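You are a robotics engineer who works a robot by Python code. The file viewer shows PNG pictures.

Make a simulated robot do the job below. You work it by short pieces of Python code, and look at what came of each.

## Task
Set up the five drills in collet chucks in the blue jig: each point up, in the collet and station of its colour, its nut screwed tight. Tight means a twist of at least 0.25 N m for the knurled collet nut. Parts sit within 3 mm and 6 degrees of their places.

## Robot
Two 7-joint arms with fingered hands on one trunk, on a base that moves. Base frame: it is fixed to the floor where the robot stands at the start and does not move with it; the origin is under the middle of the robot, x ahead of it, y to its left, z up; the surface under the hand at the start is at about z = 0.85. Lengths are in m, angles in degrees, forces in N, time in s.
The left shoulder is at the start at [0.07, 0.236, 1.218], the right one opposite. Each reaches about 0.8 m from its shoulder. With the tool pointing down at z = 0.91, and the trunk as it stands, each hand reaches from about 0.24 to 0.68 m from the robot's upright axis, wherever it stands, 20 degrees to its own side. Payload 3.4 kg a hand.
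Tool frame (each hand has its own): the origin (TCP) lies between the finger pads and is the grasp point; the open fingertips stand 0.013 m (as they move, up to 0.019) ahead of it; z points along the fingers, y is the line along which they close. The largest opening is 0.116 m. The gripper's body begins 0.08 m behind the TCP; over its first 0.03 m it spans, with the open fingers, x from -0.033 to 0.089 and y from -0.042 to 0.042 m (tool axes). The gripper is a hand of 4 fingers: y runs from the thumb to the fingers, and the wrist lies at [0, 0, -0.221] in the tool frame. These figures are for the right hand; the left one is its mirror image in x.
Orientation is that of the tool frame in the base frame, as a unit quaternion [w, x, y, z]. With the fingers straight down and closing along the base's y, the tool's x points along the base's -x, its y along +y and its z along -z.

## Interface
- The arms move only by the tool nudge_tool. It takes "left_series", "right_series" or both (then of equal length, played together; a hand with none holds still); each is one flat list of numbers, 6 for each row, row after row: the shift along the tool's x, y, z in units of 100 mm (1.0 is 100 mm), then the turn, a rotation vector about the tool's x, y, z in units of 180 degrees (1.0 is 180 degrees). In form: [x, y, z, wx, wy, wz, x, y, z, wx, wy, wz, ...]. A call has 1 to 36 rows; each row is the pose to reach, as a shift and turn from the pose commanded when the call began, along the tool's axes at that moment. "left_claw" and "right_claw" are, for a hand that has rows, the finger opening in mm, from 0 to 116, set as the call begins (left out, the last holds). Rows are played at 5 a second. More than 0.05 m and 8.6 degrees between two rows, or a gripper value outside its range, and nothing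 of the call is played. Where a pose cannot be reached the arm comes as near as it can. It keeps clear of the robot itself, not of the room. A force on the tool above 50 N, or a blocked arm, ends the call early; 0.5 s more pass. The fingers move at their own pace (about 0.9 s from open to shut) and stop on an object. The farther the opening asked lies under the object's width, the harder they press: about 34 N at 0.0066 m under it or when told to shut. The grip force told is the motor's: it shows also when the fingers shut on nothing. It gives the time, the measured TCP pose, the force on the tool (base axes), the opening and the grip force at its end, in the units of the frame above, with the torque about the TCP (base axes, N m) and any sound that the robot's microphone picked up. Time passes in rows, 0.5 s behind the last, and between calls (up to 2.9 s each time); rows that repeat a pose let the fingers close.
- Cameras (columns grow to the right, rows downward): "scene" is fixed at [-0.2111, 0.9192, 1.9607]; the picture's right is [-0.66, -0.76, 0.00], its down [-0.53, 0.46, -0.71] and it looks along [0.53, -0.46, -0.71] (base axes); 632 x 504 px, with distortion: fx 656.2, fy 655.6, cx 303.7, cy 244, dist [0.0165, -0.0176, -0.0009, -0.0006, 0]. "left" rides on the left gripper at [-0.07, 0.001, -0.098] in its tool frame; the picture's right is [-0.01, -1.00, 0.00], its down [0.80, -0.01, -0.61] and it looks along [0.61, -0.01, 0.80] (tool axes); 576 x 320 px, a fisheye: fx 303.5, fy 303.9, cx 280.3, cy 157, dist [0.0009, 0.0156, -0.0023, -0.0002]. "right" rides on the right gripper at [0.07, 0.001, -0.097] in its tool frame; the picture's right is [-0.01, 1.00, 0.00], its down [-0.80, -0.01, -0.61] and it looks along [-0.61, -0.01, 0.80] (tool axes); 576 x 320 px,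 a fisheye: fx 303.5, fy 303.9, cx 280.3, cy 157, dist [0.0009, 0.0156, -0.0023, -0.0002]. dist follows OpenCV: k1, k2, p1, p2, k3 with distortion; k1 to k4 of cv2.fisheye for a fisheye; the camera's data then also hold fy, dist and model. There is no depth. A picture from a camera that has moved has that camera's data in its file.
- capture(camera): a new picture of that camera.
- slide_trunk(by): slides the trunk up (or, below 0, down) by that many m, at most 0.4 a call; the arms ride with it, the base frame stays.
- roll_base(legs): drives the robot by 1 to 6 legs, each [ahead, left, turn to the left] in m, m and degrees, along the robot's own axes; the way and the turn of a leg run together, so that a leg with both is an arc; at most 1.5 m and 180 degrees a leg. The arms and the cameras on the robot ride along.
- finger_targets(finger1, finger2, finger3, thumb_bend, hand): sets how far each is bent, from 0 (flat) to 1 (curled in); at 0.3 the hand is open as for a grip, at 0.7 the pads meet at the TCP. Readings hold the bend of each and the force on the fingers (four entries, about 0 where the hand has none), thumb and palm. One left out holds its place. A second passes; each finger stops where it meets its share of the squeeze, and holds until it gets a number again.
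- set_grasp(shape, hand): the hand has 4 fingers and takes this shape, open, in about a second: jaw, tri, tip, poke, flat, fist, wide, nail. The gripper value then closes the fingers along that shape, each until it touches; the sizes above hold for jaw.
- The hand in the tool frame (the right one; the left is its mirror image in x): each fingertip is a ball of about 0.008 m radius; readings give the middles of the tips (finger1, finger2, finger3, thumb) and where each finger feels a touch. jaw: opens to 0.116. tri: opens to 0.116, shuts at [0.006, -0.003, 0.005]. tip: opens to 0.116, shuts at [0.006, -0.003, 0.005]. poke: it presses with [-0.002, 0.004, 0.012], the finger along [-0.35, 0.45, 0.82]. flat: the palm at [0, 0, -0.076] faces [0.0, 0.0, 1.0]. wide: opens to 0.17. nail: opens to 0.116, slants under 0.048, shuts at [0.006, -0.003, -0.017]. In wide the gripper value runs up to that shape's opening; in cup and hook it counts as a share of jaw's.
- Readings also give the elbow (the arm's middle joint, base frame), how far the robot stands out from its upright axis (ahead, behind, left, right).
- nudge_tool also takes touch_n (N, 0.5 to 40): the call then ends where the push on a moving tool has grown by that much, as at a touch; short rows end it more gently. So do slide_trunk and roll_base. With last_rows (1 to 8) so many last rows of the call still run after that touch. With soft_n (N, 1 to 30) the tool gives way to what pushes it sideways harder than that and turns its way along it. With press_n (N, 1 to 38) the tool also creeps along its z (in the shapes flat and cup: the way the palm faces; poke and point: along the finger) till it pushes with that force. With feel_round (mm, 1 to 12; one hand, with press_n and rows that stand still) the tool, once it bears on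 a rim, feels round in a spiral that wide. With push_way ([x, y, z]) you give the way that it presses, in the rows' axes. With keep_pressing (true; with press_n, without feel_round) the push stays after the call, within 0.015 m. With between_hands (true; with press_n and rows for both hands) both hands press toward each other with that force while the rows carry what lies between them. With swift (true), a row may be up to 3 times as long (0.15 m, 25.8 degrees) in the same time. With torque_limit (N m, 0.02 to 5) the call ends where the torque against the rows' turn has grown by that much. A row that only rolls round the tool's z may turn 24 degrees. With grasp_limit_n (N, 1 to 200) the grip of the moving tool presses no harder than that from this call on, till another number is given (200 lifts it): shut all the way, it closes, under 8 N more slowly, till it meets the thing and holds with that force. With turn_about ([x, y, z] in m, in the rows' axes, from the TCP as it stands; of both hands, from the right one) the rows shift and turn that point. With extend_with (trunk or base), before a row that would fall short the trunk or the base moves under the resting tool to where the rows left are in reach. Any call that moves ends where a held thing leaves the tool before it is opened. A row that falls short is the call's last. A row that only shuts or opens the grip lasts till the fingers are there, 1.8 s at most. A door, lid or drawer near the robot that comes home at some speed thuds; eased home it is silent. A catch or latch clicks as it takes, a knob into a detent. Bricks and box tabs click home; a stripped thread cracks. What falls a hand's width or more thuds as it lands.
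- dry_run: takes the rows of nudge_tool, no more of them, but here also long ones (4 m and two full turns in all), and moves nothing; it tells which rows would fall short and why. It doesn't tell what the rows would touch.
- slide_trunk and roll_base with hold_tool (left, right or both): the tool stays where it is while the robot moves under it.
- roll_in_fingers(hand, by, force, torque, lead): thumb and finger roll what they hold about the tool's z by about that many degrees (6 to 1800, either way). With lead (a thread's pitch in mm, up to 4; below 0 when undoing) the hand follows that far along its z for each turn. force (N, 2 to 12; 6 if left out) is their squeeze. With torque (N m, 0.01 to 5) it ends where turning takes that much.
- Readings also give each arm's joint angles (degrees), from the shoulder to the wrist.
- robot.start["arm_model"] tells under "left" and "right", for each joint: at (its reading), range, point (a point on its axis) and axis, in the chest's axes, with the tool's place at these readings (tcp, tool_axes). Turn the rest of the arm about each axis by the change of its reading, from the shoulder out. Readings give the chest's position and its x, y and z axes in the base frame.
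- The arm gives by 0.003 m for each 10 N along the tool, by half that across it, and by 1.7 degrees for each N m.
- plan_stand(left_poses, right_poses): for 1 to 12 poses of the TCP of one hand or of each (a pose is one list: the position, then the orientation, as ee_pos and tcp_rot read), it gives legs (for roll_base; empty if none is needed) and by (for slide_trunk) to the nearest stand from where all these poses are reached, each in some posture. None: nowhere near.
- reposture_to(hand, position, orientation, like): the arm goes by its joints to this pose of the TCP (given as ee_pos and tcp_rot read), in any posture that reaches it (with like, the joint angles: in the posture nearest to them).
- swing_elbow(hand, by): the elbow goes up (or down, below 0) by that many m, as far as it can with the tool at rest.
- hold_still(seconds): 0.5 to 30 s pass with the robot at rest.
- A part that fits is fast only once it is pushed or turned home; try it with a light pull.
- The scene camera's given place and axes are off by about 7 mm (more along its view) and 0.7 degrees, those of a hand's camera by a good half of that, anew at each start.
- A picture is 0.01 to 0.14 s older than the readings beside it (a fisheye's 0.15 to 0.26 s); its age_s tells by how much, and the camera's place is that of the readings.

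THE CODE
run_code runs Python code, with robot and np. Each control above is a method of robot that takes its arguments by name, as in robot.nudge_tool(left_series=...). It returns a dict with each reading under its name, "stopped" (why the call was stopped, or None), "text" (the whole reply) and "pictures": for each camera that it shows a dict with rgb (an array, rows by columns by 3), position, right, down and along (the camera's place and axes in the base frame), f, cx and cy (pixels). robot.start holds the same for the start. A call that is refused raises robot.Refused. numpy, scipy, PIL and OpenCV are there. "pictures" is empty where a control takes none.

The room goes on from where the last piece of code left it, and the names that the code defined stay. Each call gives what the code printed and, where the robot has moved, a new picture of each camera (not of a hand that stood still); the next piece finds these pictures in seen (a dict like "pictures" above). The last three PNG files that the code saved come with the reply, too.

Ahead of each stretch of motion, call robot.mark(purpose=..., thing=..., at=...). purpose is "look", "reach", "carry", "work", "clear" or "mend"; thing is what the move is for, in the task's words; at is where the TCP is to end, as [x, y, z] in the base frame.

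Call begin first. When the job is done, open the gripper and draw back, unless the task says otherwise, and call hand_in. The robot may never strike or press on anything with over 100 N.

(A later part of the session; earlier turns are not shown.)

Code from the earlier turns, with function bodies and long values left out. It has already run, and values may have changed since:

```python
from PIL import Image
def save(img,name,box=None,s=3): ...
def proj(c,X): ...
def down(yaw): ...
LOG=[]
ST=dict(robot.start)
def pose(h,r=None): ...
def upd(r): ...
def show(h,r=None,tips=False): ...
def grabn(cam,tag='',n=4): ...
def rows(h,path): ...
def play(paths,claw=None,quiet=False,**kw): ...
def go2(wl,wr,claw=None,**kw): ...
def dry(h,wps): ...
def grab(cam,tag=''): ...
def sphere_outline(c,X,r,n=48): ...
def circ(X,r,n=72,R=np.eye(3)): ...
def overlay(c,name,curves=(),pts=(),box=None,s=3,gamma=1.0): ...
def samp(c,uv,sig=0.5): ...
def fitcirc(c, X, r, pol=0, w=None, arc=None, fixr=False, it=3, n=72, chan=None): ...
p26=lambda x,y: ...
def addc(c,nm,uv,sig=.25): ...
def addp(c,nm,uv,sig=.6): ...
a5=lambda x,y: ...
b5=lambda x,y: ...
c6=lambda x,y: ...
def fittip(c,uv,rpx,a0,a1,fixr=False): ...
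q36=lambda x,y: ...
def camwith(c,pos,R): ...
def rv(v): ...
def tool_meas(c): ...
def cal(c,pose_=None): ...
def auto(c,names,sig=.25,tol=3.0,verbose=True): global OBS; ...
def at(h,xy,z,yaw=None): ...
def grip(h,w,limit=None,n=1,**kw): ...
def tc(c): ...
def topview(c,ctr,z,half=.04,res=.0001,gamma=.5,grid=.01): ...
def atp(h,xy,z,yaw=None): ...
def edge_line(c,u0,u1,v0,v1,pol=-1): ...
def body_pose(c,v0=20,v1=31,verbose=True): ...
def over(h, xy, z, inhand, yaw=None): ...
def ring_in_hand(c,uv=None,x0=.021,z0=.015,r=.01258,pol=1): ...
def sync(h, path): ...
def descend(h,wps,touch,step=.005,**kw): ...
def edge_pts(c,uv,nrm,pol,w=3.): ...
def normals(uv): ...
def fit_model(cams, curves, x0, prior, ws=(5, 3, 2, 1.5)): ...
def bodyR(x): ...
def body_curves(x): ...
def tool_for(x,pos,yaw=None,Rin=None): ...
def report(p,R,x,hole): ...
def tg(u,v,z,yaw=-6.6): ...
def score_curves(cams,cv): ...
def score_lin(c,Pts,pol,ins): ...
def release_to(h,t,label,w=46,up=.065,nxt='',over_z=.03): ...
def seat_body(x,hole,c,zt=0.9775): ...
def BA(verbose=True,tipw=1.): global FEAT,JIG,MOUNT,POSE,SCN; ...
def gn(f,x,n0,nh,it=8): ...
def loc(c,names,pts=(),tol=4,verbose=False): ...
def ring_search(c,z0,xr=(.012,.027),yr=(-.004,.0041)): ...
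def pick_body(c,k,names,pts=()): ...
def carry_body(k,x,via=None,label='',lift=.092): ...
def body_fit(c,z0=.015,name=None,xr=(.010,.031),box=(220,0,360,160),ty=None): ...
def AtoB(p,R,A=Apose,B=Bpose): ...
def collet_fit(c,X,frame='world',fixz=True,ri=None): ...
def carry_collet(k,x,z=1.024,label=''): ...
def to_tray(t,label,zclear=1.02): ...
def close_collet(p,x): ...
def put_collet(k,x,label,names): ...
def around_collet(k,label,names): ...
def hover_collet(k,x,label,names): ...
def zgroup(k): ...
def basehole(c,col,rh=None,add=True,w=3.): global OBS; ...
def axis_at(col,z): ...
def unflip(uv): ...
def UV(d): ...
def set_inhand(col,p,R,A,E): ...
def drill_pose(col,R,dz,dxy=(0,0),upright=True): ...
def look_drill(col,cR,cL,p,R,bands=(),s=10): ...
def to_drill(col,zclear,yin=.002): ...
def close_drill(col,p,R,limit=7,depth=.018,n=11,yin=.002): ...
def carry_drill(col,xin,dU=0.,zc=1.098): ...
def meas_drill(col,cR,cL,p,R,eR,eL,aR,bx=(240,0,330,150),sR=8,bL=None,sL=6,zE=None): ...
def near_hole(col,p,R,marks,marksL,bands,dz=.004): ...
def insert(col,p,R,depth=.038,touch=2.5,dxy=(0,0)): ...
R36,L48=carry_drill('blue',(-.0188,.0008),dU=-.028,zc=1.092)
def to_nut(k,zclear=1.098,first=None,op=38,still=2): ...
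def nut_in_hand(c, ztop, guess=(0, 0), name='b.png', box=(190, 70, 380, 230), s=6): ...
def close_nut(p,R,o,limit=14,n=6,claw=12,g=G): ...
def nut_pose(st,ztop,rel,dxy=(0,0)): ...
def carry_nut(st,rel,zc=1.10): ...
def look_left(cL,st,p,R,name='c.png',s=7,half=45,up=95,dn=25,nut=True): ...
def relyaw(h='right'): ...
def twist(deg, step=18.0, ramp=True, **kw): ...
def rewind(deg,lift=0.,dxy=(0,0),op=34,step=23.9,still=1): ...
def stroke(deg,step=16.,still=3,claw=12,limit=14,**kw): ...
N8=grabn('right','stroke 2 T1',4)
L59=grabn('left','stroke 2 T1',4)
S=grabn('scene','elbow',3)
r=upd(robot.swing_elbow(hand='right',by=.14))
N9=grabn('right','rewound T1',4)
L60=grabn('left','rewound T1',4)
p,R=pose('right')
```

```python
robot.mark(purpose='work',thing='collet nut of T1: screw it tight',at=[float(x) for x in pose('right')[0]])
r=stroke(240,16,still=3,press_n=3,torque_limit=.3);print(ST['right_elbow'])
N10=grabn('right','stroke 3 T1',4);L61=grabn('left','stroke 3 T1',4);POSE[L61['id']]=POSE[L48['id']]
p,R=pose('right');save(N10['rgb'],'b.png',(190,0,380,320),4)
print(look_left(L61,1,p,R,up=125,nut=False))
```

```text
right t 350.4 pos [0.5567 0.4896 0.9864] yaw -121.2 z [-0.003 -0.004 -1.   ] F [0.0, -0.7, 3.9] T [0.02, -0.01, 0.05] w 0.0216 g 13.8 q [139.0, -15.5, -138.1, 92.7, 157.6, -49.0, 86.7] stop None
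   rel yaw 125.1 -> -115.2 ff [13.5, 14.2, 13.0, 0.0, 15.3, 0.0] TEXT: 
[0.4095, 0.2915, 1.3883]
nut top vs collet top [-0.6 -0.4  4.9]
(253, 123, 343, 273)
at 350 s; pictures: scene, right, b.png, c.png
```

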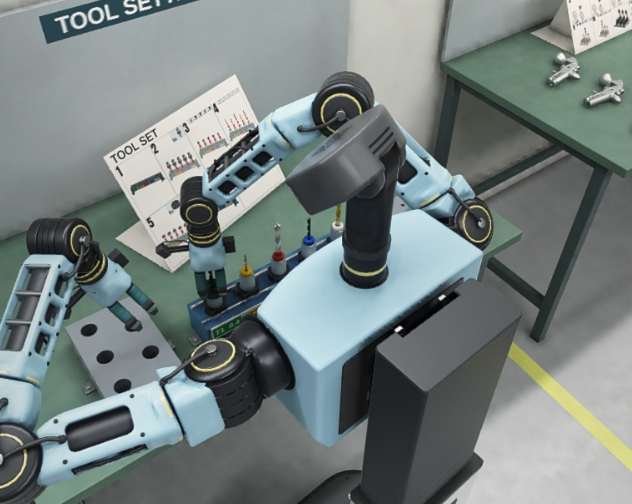

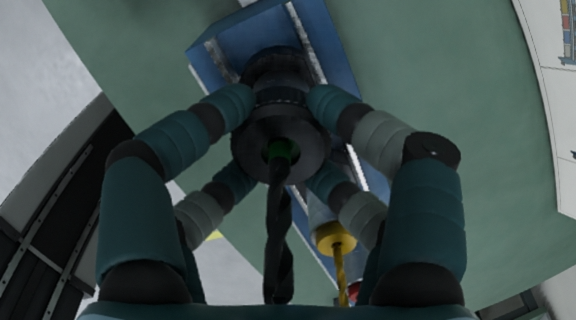

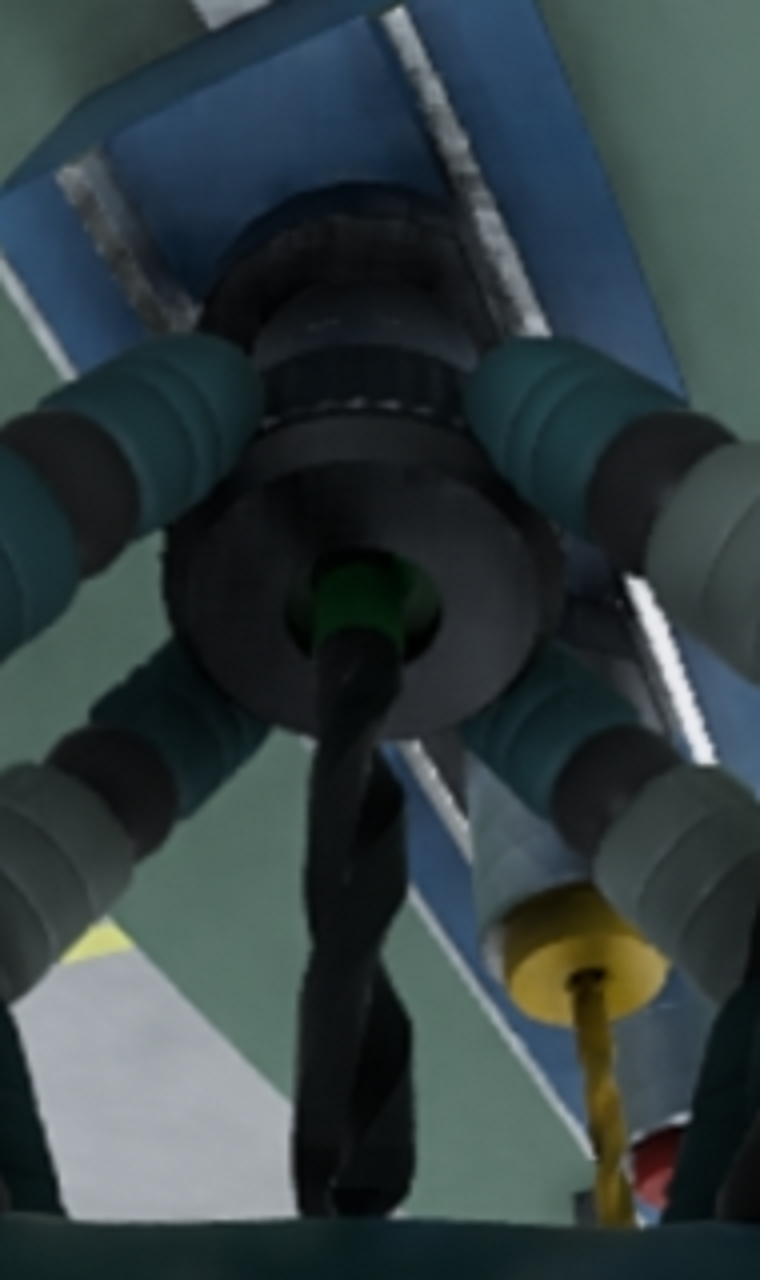

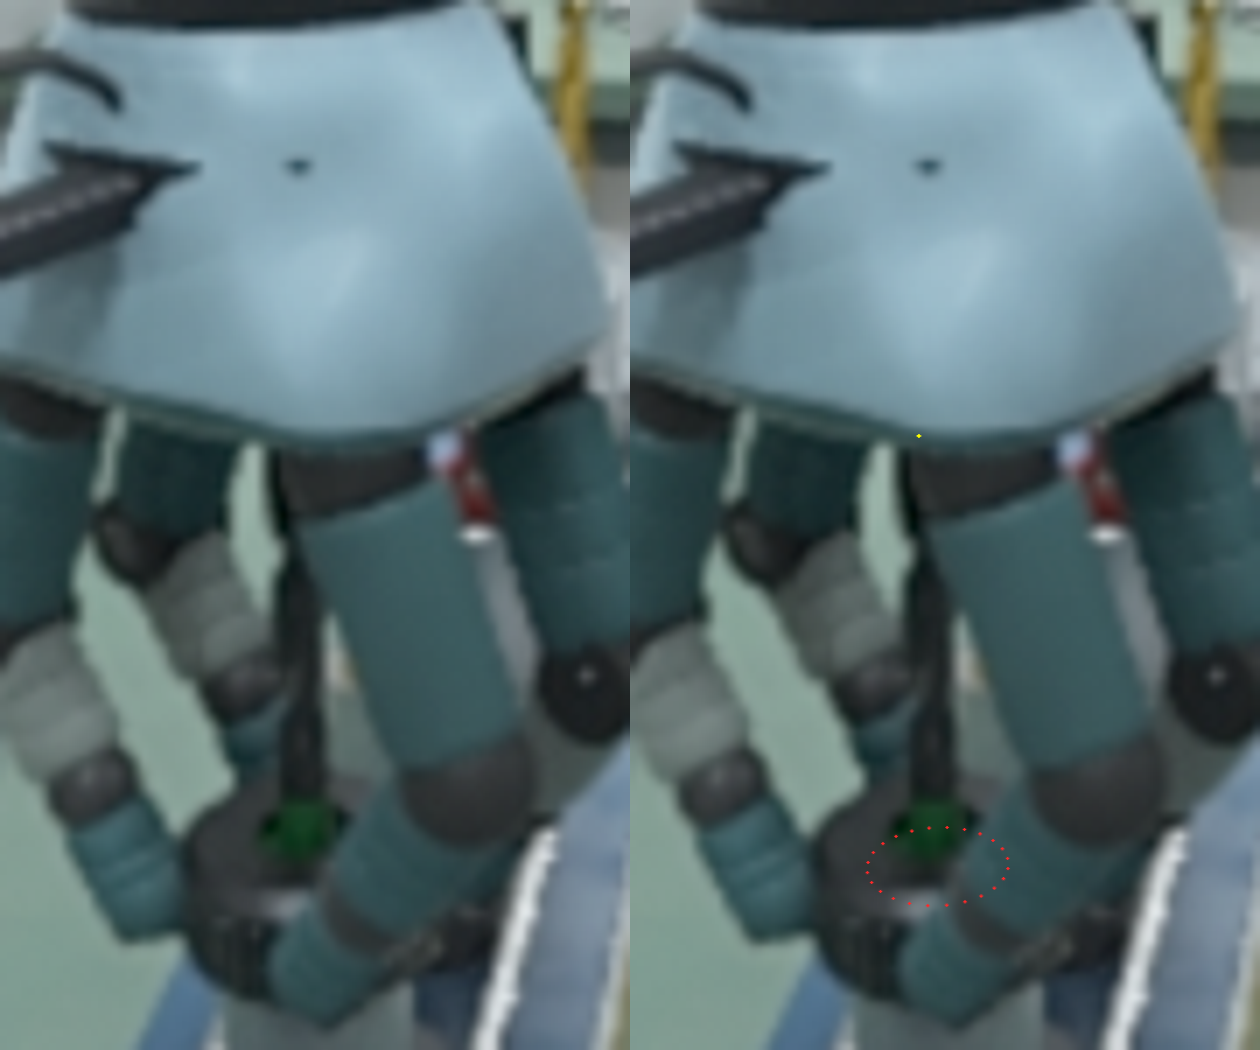

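```python
r=rewind(240,lift=.0025,still=2);print(ST['right_elbow'])
N11=grabn('right','rewound T1',4);L62=grabn('left','rewound T1',4);POSE[L62['id']]=POSE[L48['id']]
r=stroke(240,14,still=3,press_n=3,torque_limit=.3);print(ST['right_elbow'])
N12=grabn('right','stroke 4 T1',4);L63=grabn('left','stroke 4 T1',4);POSE[L63['id']]=POSE[L48['id']]
p,R=pose('right');save(N12['rgb'],'b.png',(190,0,380,320),4)
print(look_left(L62,1,p,R,up=125,nut=False,name='a.png'))
print(look_left(L63,1,p,R,up=125,nut=False))
```

```text
right t 353.6 pos [0.5575 0.4893 0.9886] yaw 119.1 z [-0.003 -0.001 -1.   ] F [-0.3, -0.4, 0.2] T [-0.01, 0.0, 0.02] w 0.0341 g 0.0 q [105.4, 5.8, -104.5, 92.9, 105.0, -76.8, -126.8] stop None
   rel yaw 125.1 ff [0.0, 0.0, 0.1, 0.1, 0.1, 0.0] 
[0.4869, 0.1994, 1.2712]
right t 359.6 pos [0.5571 0.4894 0.9843] yaw -121.2 z [-0.002 -0.001 -1.   ] F [1.7, -3.2, 2.5] T [-0.02, -0.02, 0.02] w 0.0247 g 13.8 q [114.2, 2.8, -113.6, 93.2, 114.6, -68.2, 110.6] stop None
   rel yaw 125.1 -> -115.2 ff [13.1, 13.7, 12.4, 0.1, 11.7, 0.0] TEXT: 
[0.478, 0.2132, 1.3091]
nut top vs collet top [-0.2 -0.6  2.8]
(253, 123, 343, 273)
nut top vs collet top [-0.2 -0.6  2.8]
(253, 123, 343, 273)
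at 360 s; pictures: scene, right, b.png, a.png, c.png
```

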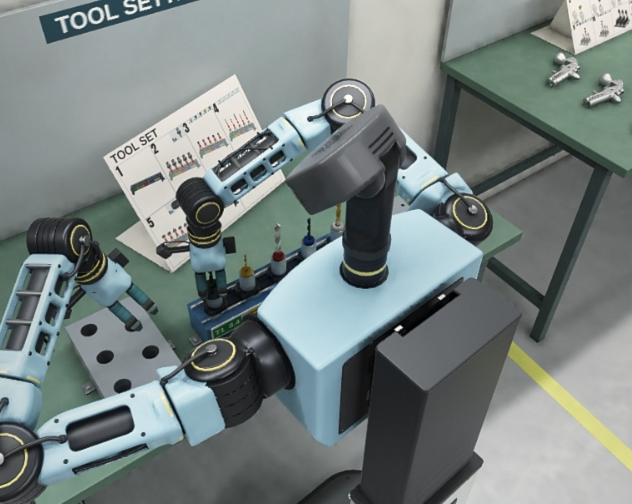

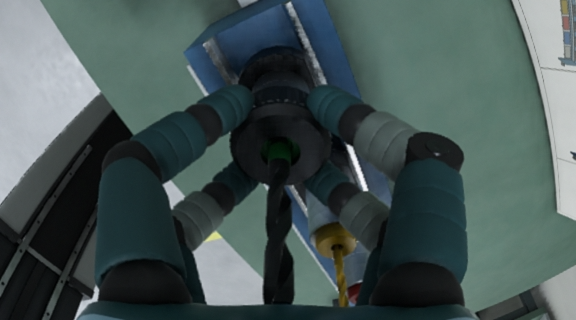

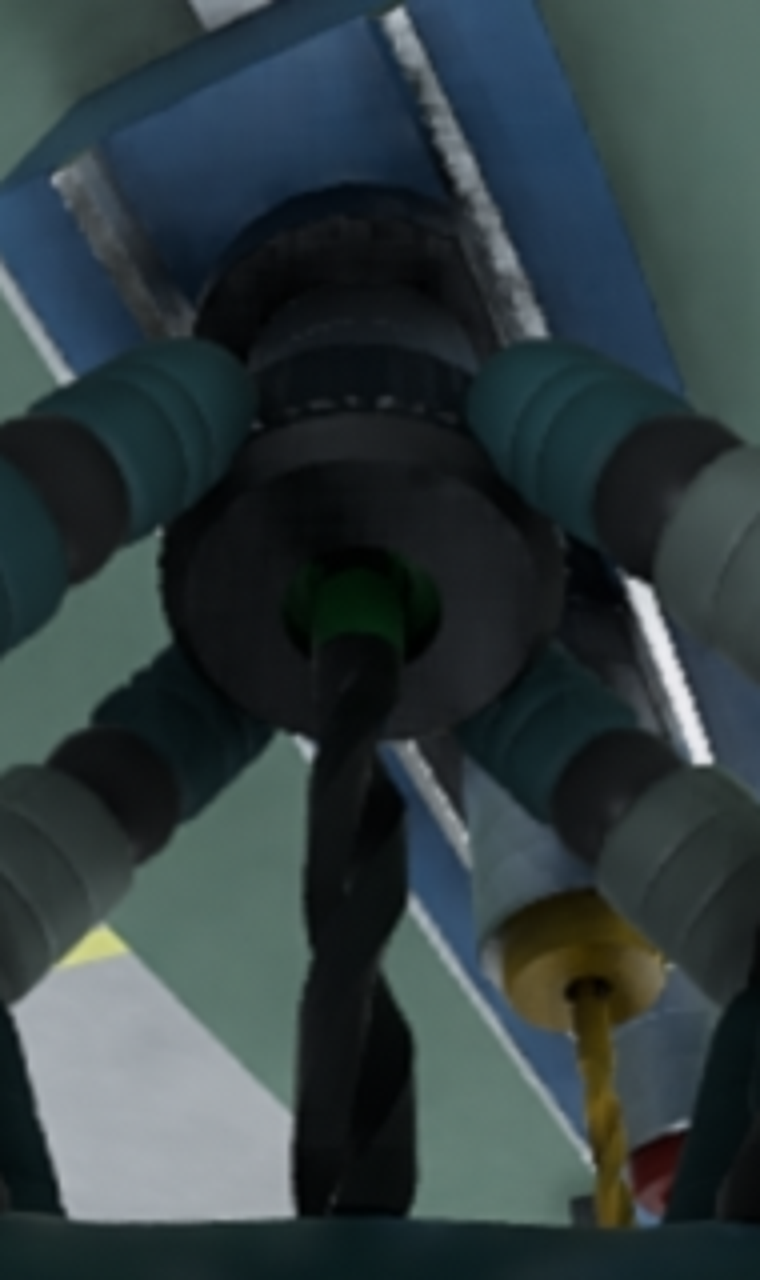

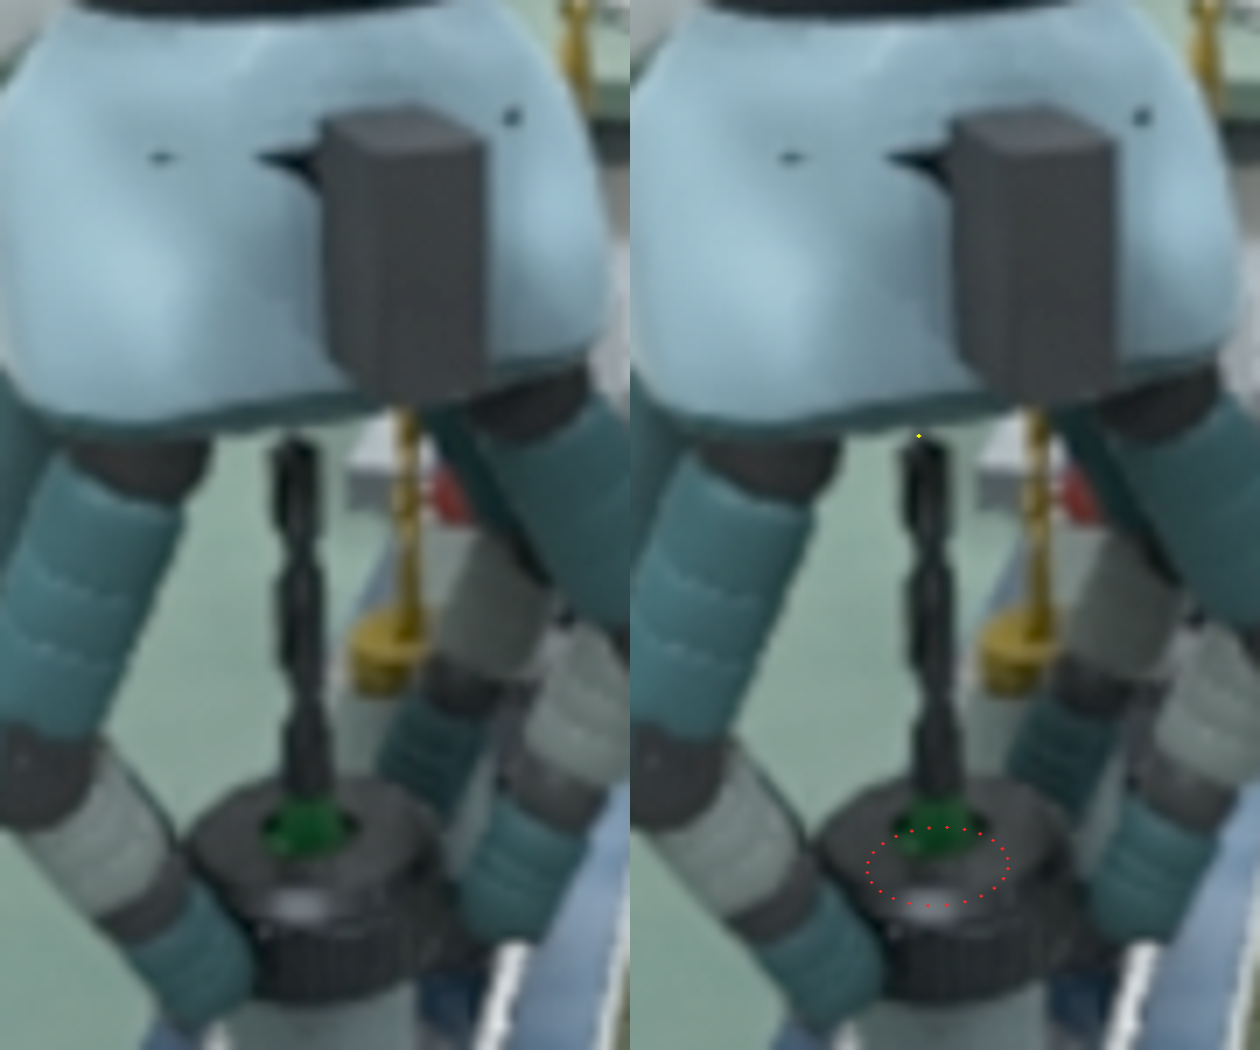

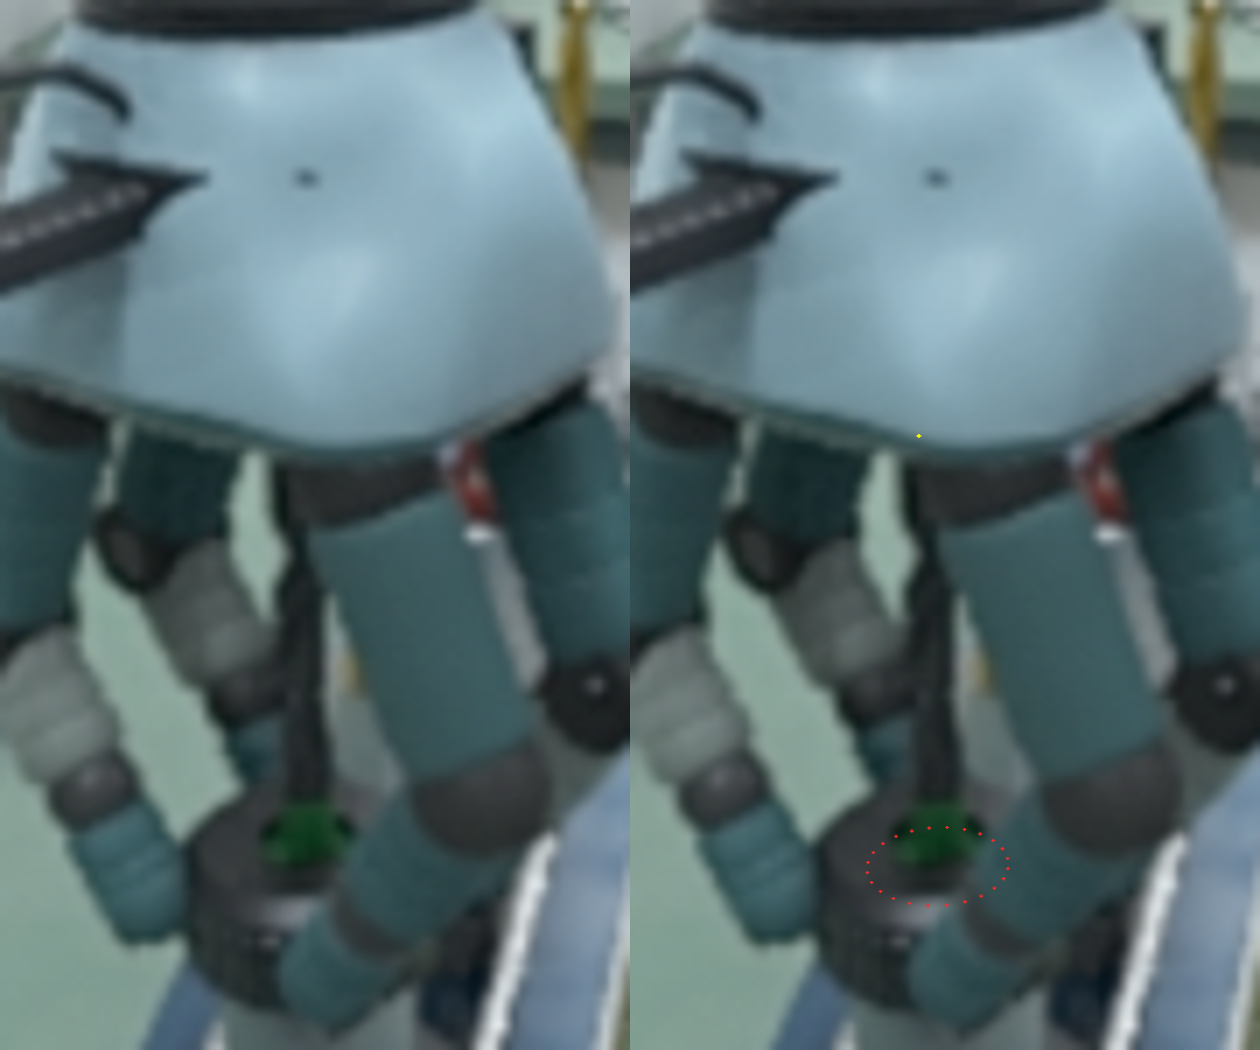

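```python
r=rewind(215,lift=.003,still=2);print(ST['right_elbow'])
N13=grabn('right','rewound T1',4);L64=grabn('left','rewound T1',4);POSE[L64['id']]=POSE[L48['id']]
r=stroke(215,10,still=3,press_n=3,torque_limit=.33);print(ST['right_elbow'])
N14=grabn('right','stroke 5 T1',4);L65=grabn('left','stroke 5 T1',4);POSE[L65['id']]=POSE[L48['id']]
p,R=pose('right');save(N14['rgb'],'b.png',(190,0,380,320),4)
print(look_left(L64,1,p,R,up=125,nut=False,name='a.png'))
print(look_left(L65,1,p,R,up=125,nut=False));print(r['text'][:300])
```

```text
right t 362.5 pos [0.5574 0.4897 0.9877] yaw 93.9 z [ 0.    -0.003 -1.   ] F [0.5, 0.2, 0.1] T [0.02, 0.01, 0.03] w 0.034 g 0.0 q [99.8, 6.9, -99.5, 93.0, 99.2, -81.4, -100.4] stop None
   rel yaw 99.9 ff [0.0, 0.1, 0.1, 0.0, 0.0, 0.1] 
[0.4925, 0.1911, 1.2527]
right t 367.8 pos [0.5573 0.4901 0.9858] yaw -22.1 z [ 0.002 -0.002 -1.   ] F [1.4, 0.7, -0.7] T [0.04, 0.01, 0.0] w 0.0237 g 14.1 q [99.8, 7.1, -99.7, 93.3, 99.1, -81.1, 15.6] stop stopped in row 17 (right hand): the torque grew by the amount asked; the commanded pose is now the measured one
   rel yaw 99.9 -> -16.1 ff [15.0, 13.4, 13.5, 0.0, 10.9, 0.0] TEXT: 
[0.4938, 0.1906, 1.2505]
nut top vs collet top [ 0.3 -0.1  4.3]
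(253, 123, 343, 273)
nut top vs collet top [ 0.3 -0.1  4.3]
(253, 123, 343, 273)
t: 367.8
left_ee_pos: [0.5245, 0.6677, 1.096]
left_tcp_rot: [0.116, 0.721, -0.671, 0.129]
left_force: [-0.4, -0.2, -0.1]
left_ft_torque: [-0.04, 0.01, -0.01]
left_gripper_width: 0.0542
left_grasp_force: 0.0
left_shape: tri
left_bend: [0.51, 0.52, 0.52, 0.51]
left_finger forces: [0.0, 0.0, 0.0, 0.0,
at 368 s; pictures: scene, right, b.png, a.png, c.png
```

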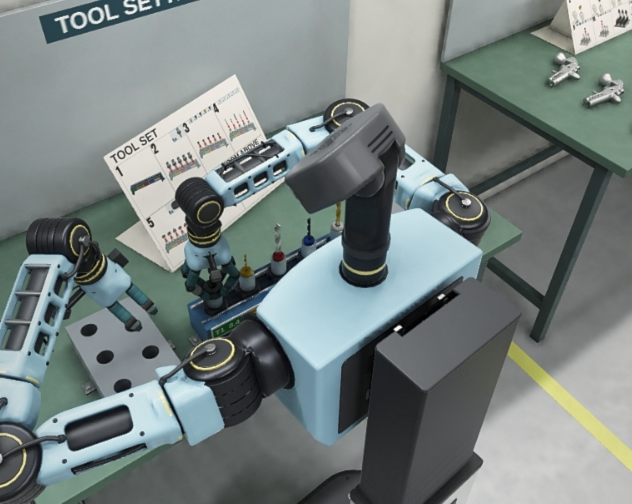

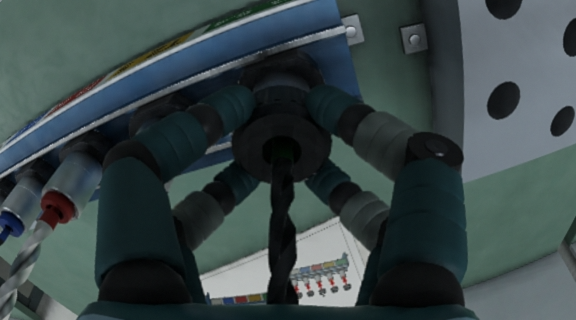

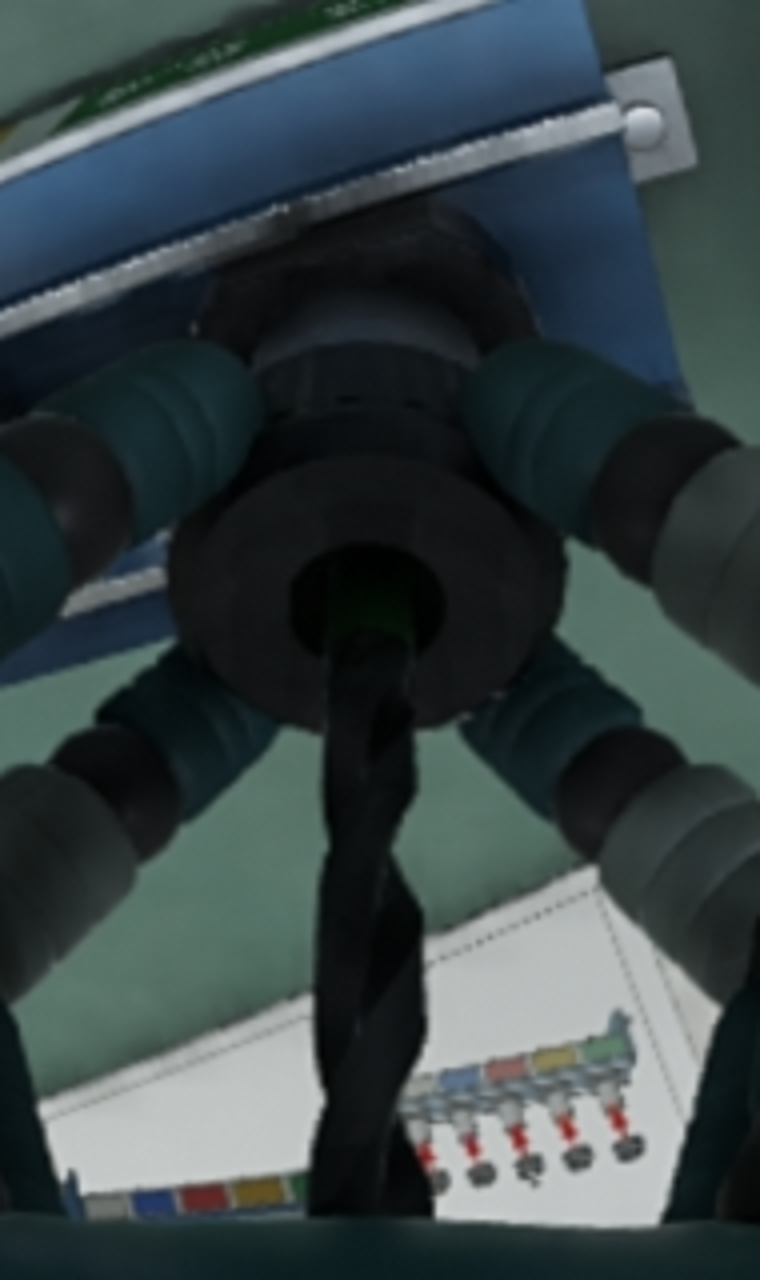

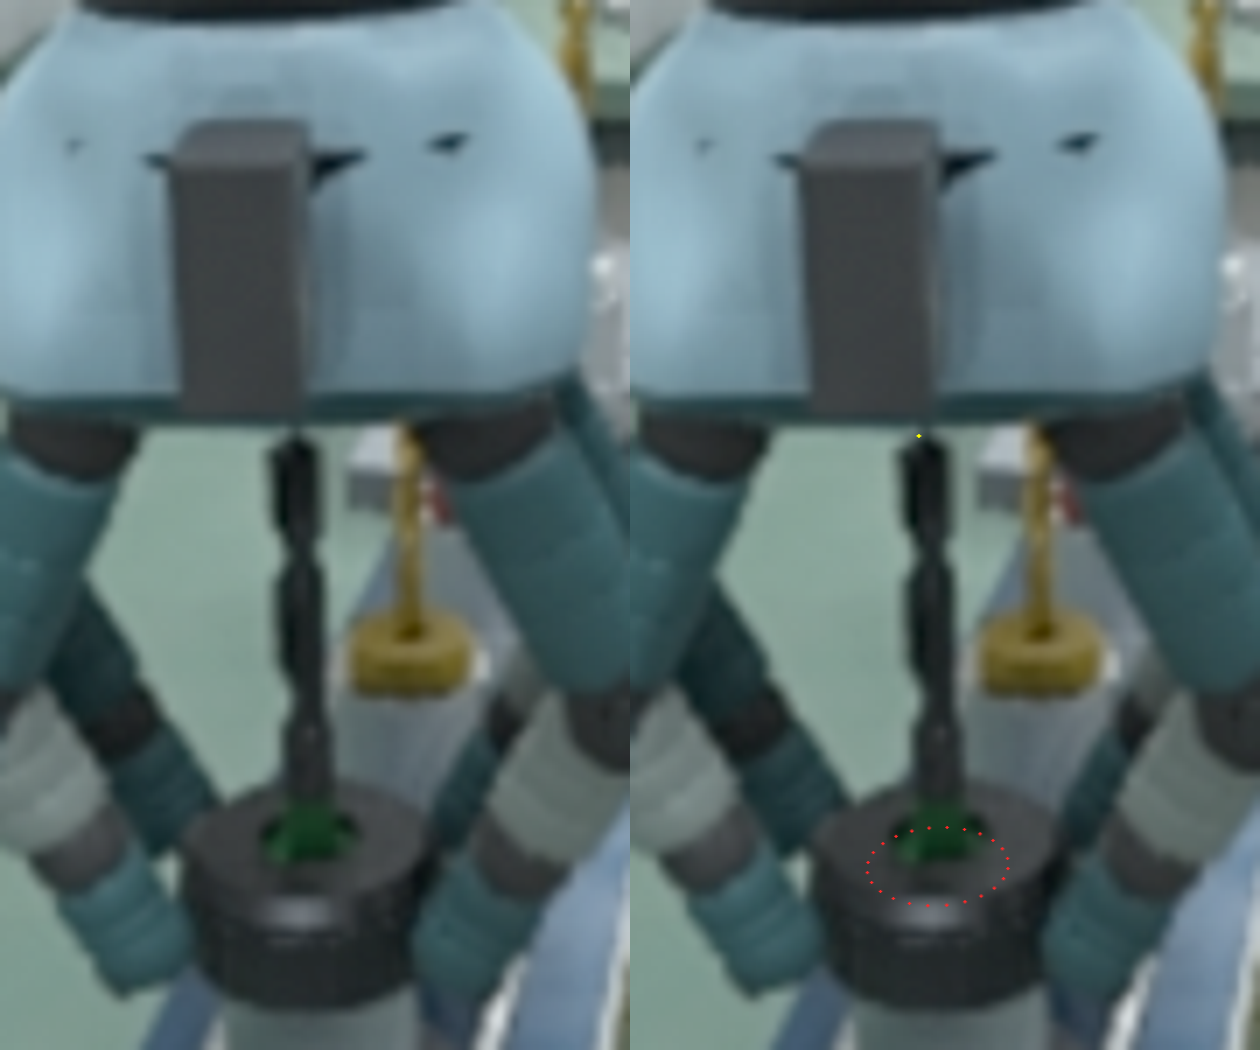

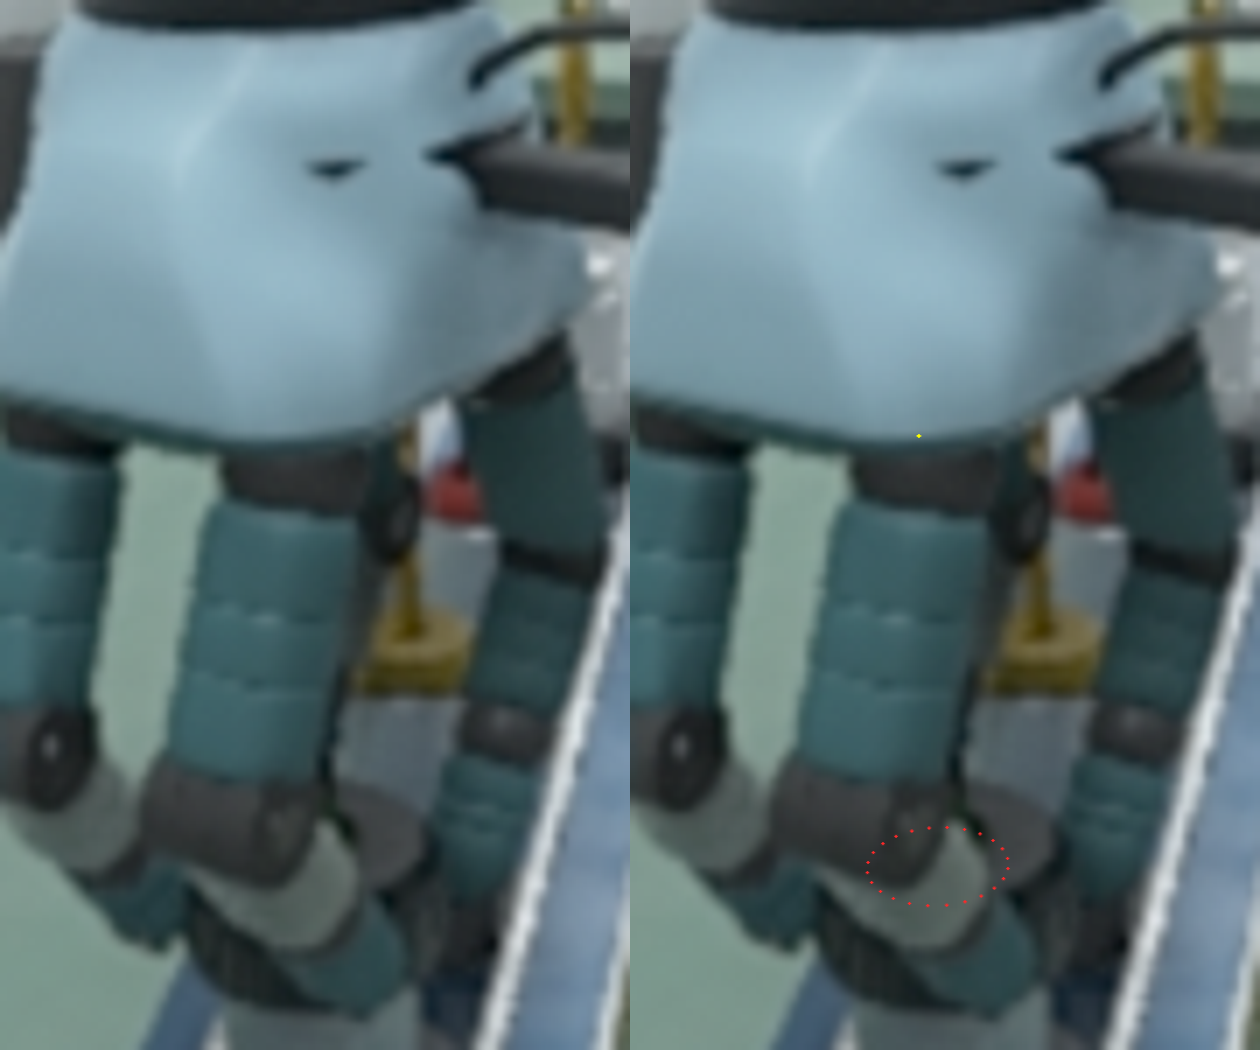

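```python
def snug(deg,step=1.5,hold=3,limit=.5,**kw):
    n=max(1,int(np.ceil(deg/step)));a=list(np.linspace(0,deg,n+1)[1:])+[deg]*hold;ser=[]
    for x in a: ser+=[0,0,0,0,0,float(x/180)]
    y0=relyaw();r=upd(robot.nudge_tool(right_series=ser,torque_limit=limit,**kw));show('right');print('   rel yaw %.1f -> %.1f'%(y0,relyaw()),'ff',ST['right_finger forces'],[ (k,r[k]) for k in r if 'mean' in k]);return r
robot.mark(purpose='work',thing='collet nut of T1: snug it tight',at=[float(x) for x in pose('right')[0]])
r=snug(4)
N15=grabn('right','snug T1',4);Image.fromarray(np.hstack([overlay(c,None,box=(200,30,360,200),s=5,gamma=.5) for c in(N14,N15)])).save('b.png')
```

```text
right t 369.4 pos [0.5576 0.4903 0.9856] yaw -25.3 z [-0.    -0.002 -1.   ] F [-1.1, 0.9, 0.8] T [-0.04, 0.06, 0.31] w 0.0246 g 14.0 q [99.7, 7.0, -99.7, 93.0, 99.1, -81.1, 18.6] stop None
   rel yaw -16.1 -> -19.3 ff [17.2, 12.5, 15.9, 0.0, 9.5, 0.0] [('left_mean force', [-0.11, 0.05, -0.34]), ('right_mean force', [0.1, 0.67, 0.85])]
at 369 s; pictures: scene, right, b.png
```

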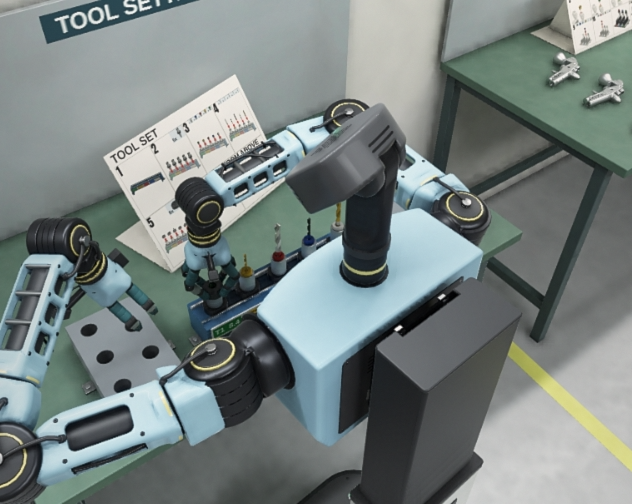

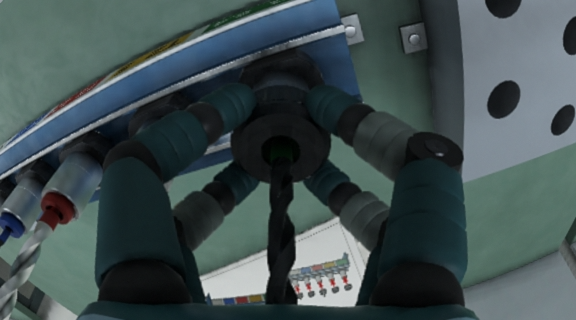

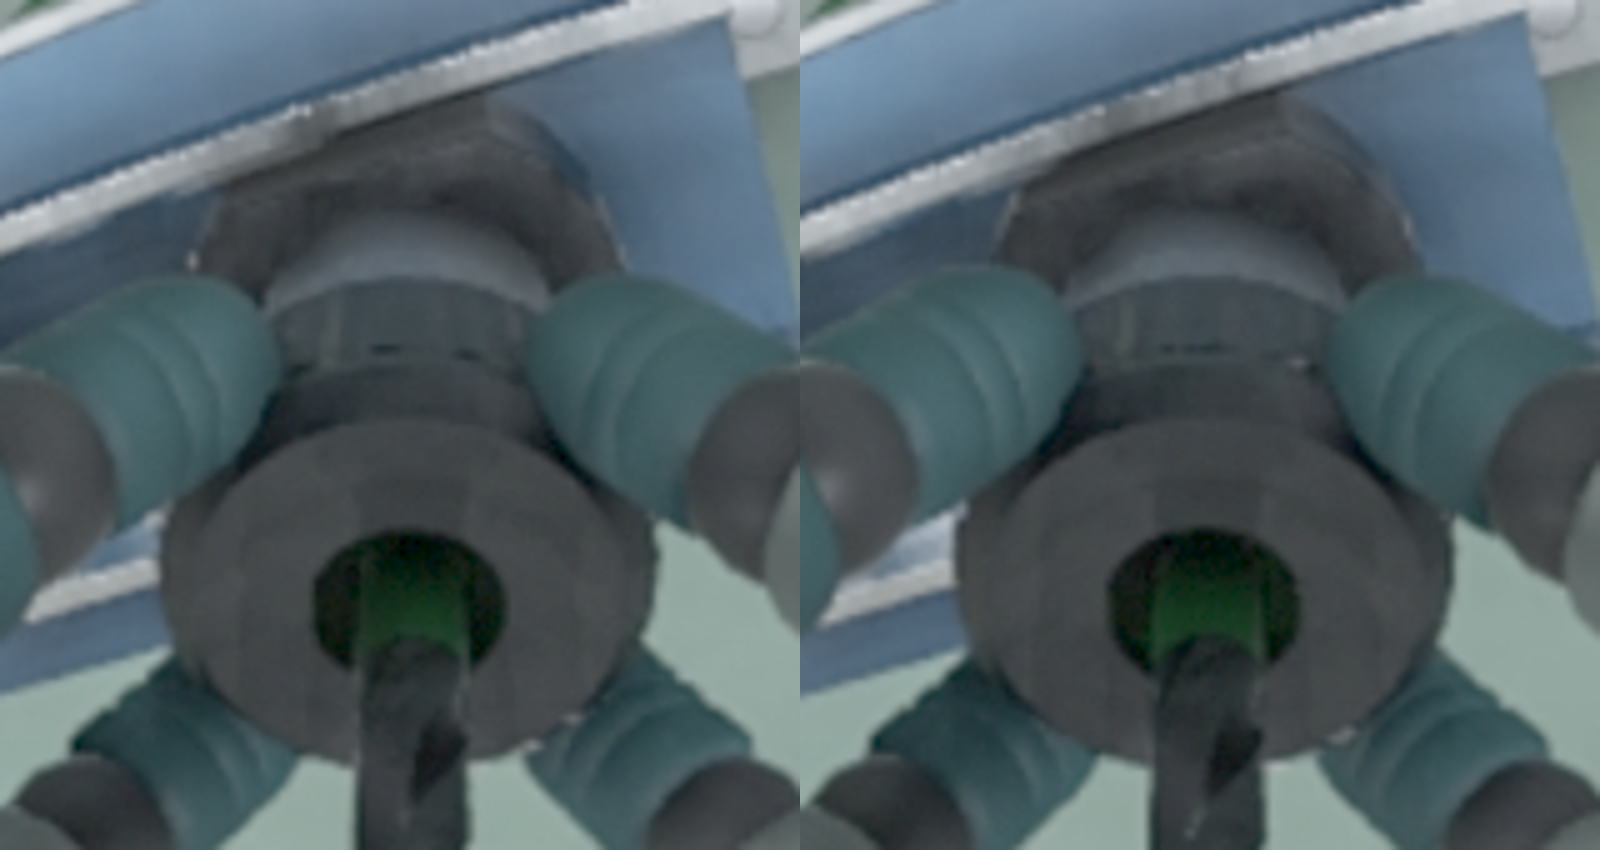

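```python
r=snug(1.6,step=.8,limit=.2)
print(r['text'][:200])
```

```text
right t 371.3 pos [0.5575 0.4902 0.9855] yaw -26.6 z [ 0.  0. -1.] F [1.6, 1.2, 1.6] T [-0.01, 0.03, 0.42] w 0.0246 g 14.1 q [99.7, 7.1, -99.7, 93.1, 99.2, -81.1, 20.0] stop None
   rel yaw -19.3 -> -20.6 ff [19.1, 12.7, 17.9, 0.1, 9.0, 0.0] [('left_mean force', [-0.11, 0.04, -0.07]), ('right_mean force', [0.96, 1.38, 1.41])]
t: 371.3
left_ee_pos: [0.5244, 0.6677, 1.096]
left_tcp_rot: [0.116, 0.721, -0.671, 0.129]
left_force: [-0.1, 0.0, 1.7]
left_mean force: [-0.11, 0.04, -0.07]
left_ft_torque: [-0.01, -0.03, 0.02]
left_g
at 371 s; pictures: scene
```

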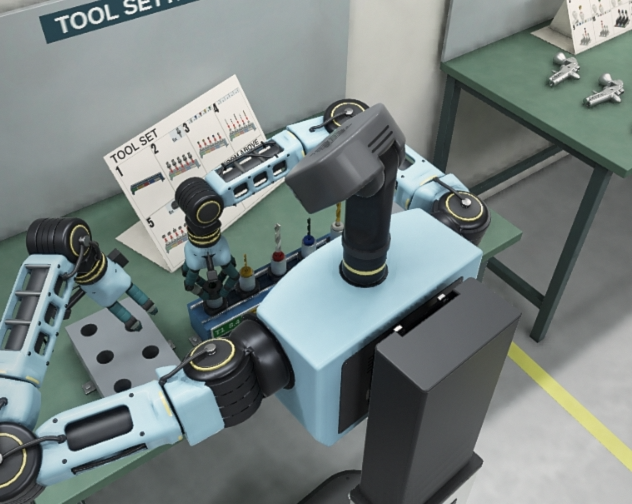

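```python
def tool_overlay(cL,p,R,curves,name,box,s=5):
    cl=cal(cL);b=(576-box[2],320-box[3],576-box[0],320-box[1])
    im=overlay(cL,None,[proj(cl,p+np.array(c)@R.T) for c in curves],box=b,s=s,gamma=.7)[::-1,::-1]
    if name: Image.fromarray(im.copy()).save(name)
    return im
def cyl_x(x0,x1,y,z,r,n=24):
    t=np.linspace(0,2*np.pi,n,endpoint=False);return np.array([[x,y+r*np.cos(a),z+r*np.sin(a)] for x in(x0,x1) for a in t])
pp=np.array([.5574,.4897,.9872]);RR=down(93.9)
cur=[cyl_x(sx*.009,sx*.029,sy*.054,-.029,.010) for sx in(1,-1) for sy in(1,-1)]
cur+=[np.array([[x,y,-.076] for x in(-.033,.033) for y in np.linspace(-.042,.042,30)])]
tool_overlay(L64,pp,RR,cur,'a.png',(180,60,370,210),7)
pp=np.array([.5573,.4901,.9858]);RR=down(-22.1)
cur=[cyl_x(sx*.009,sx*.029,sy*.052,-.027,.010) for sx in(1,-1) for sy in(1,-1)]
cur+=[np.array([[x,0,z] for x in np.arange(.04,.1,.01) for z in np.arange(-.11,-.075,.01)])]
tool_overlay(L65,pp,RR,cur,'b.png',(210,40,410,210),6);
```

```text
at 371 s; pictures: a.png, b.png
```

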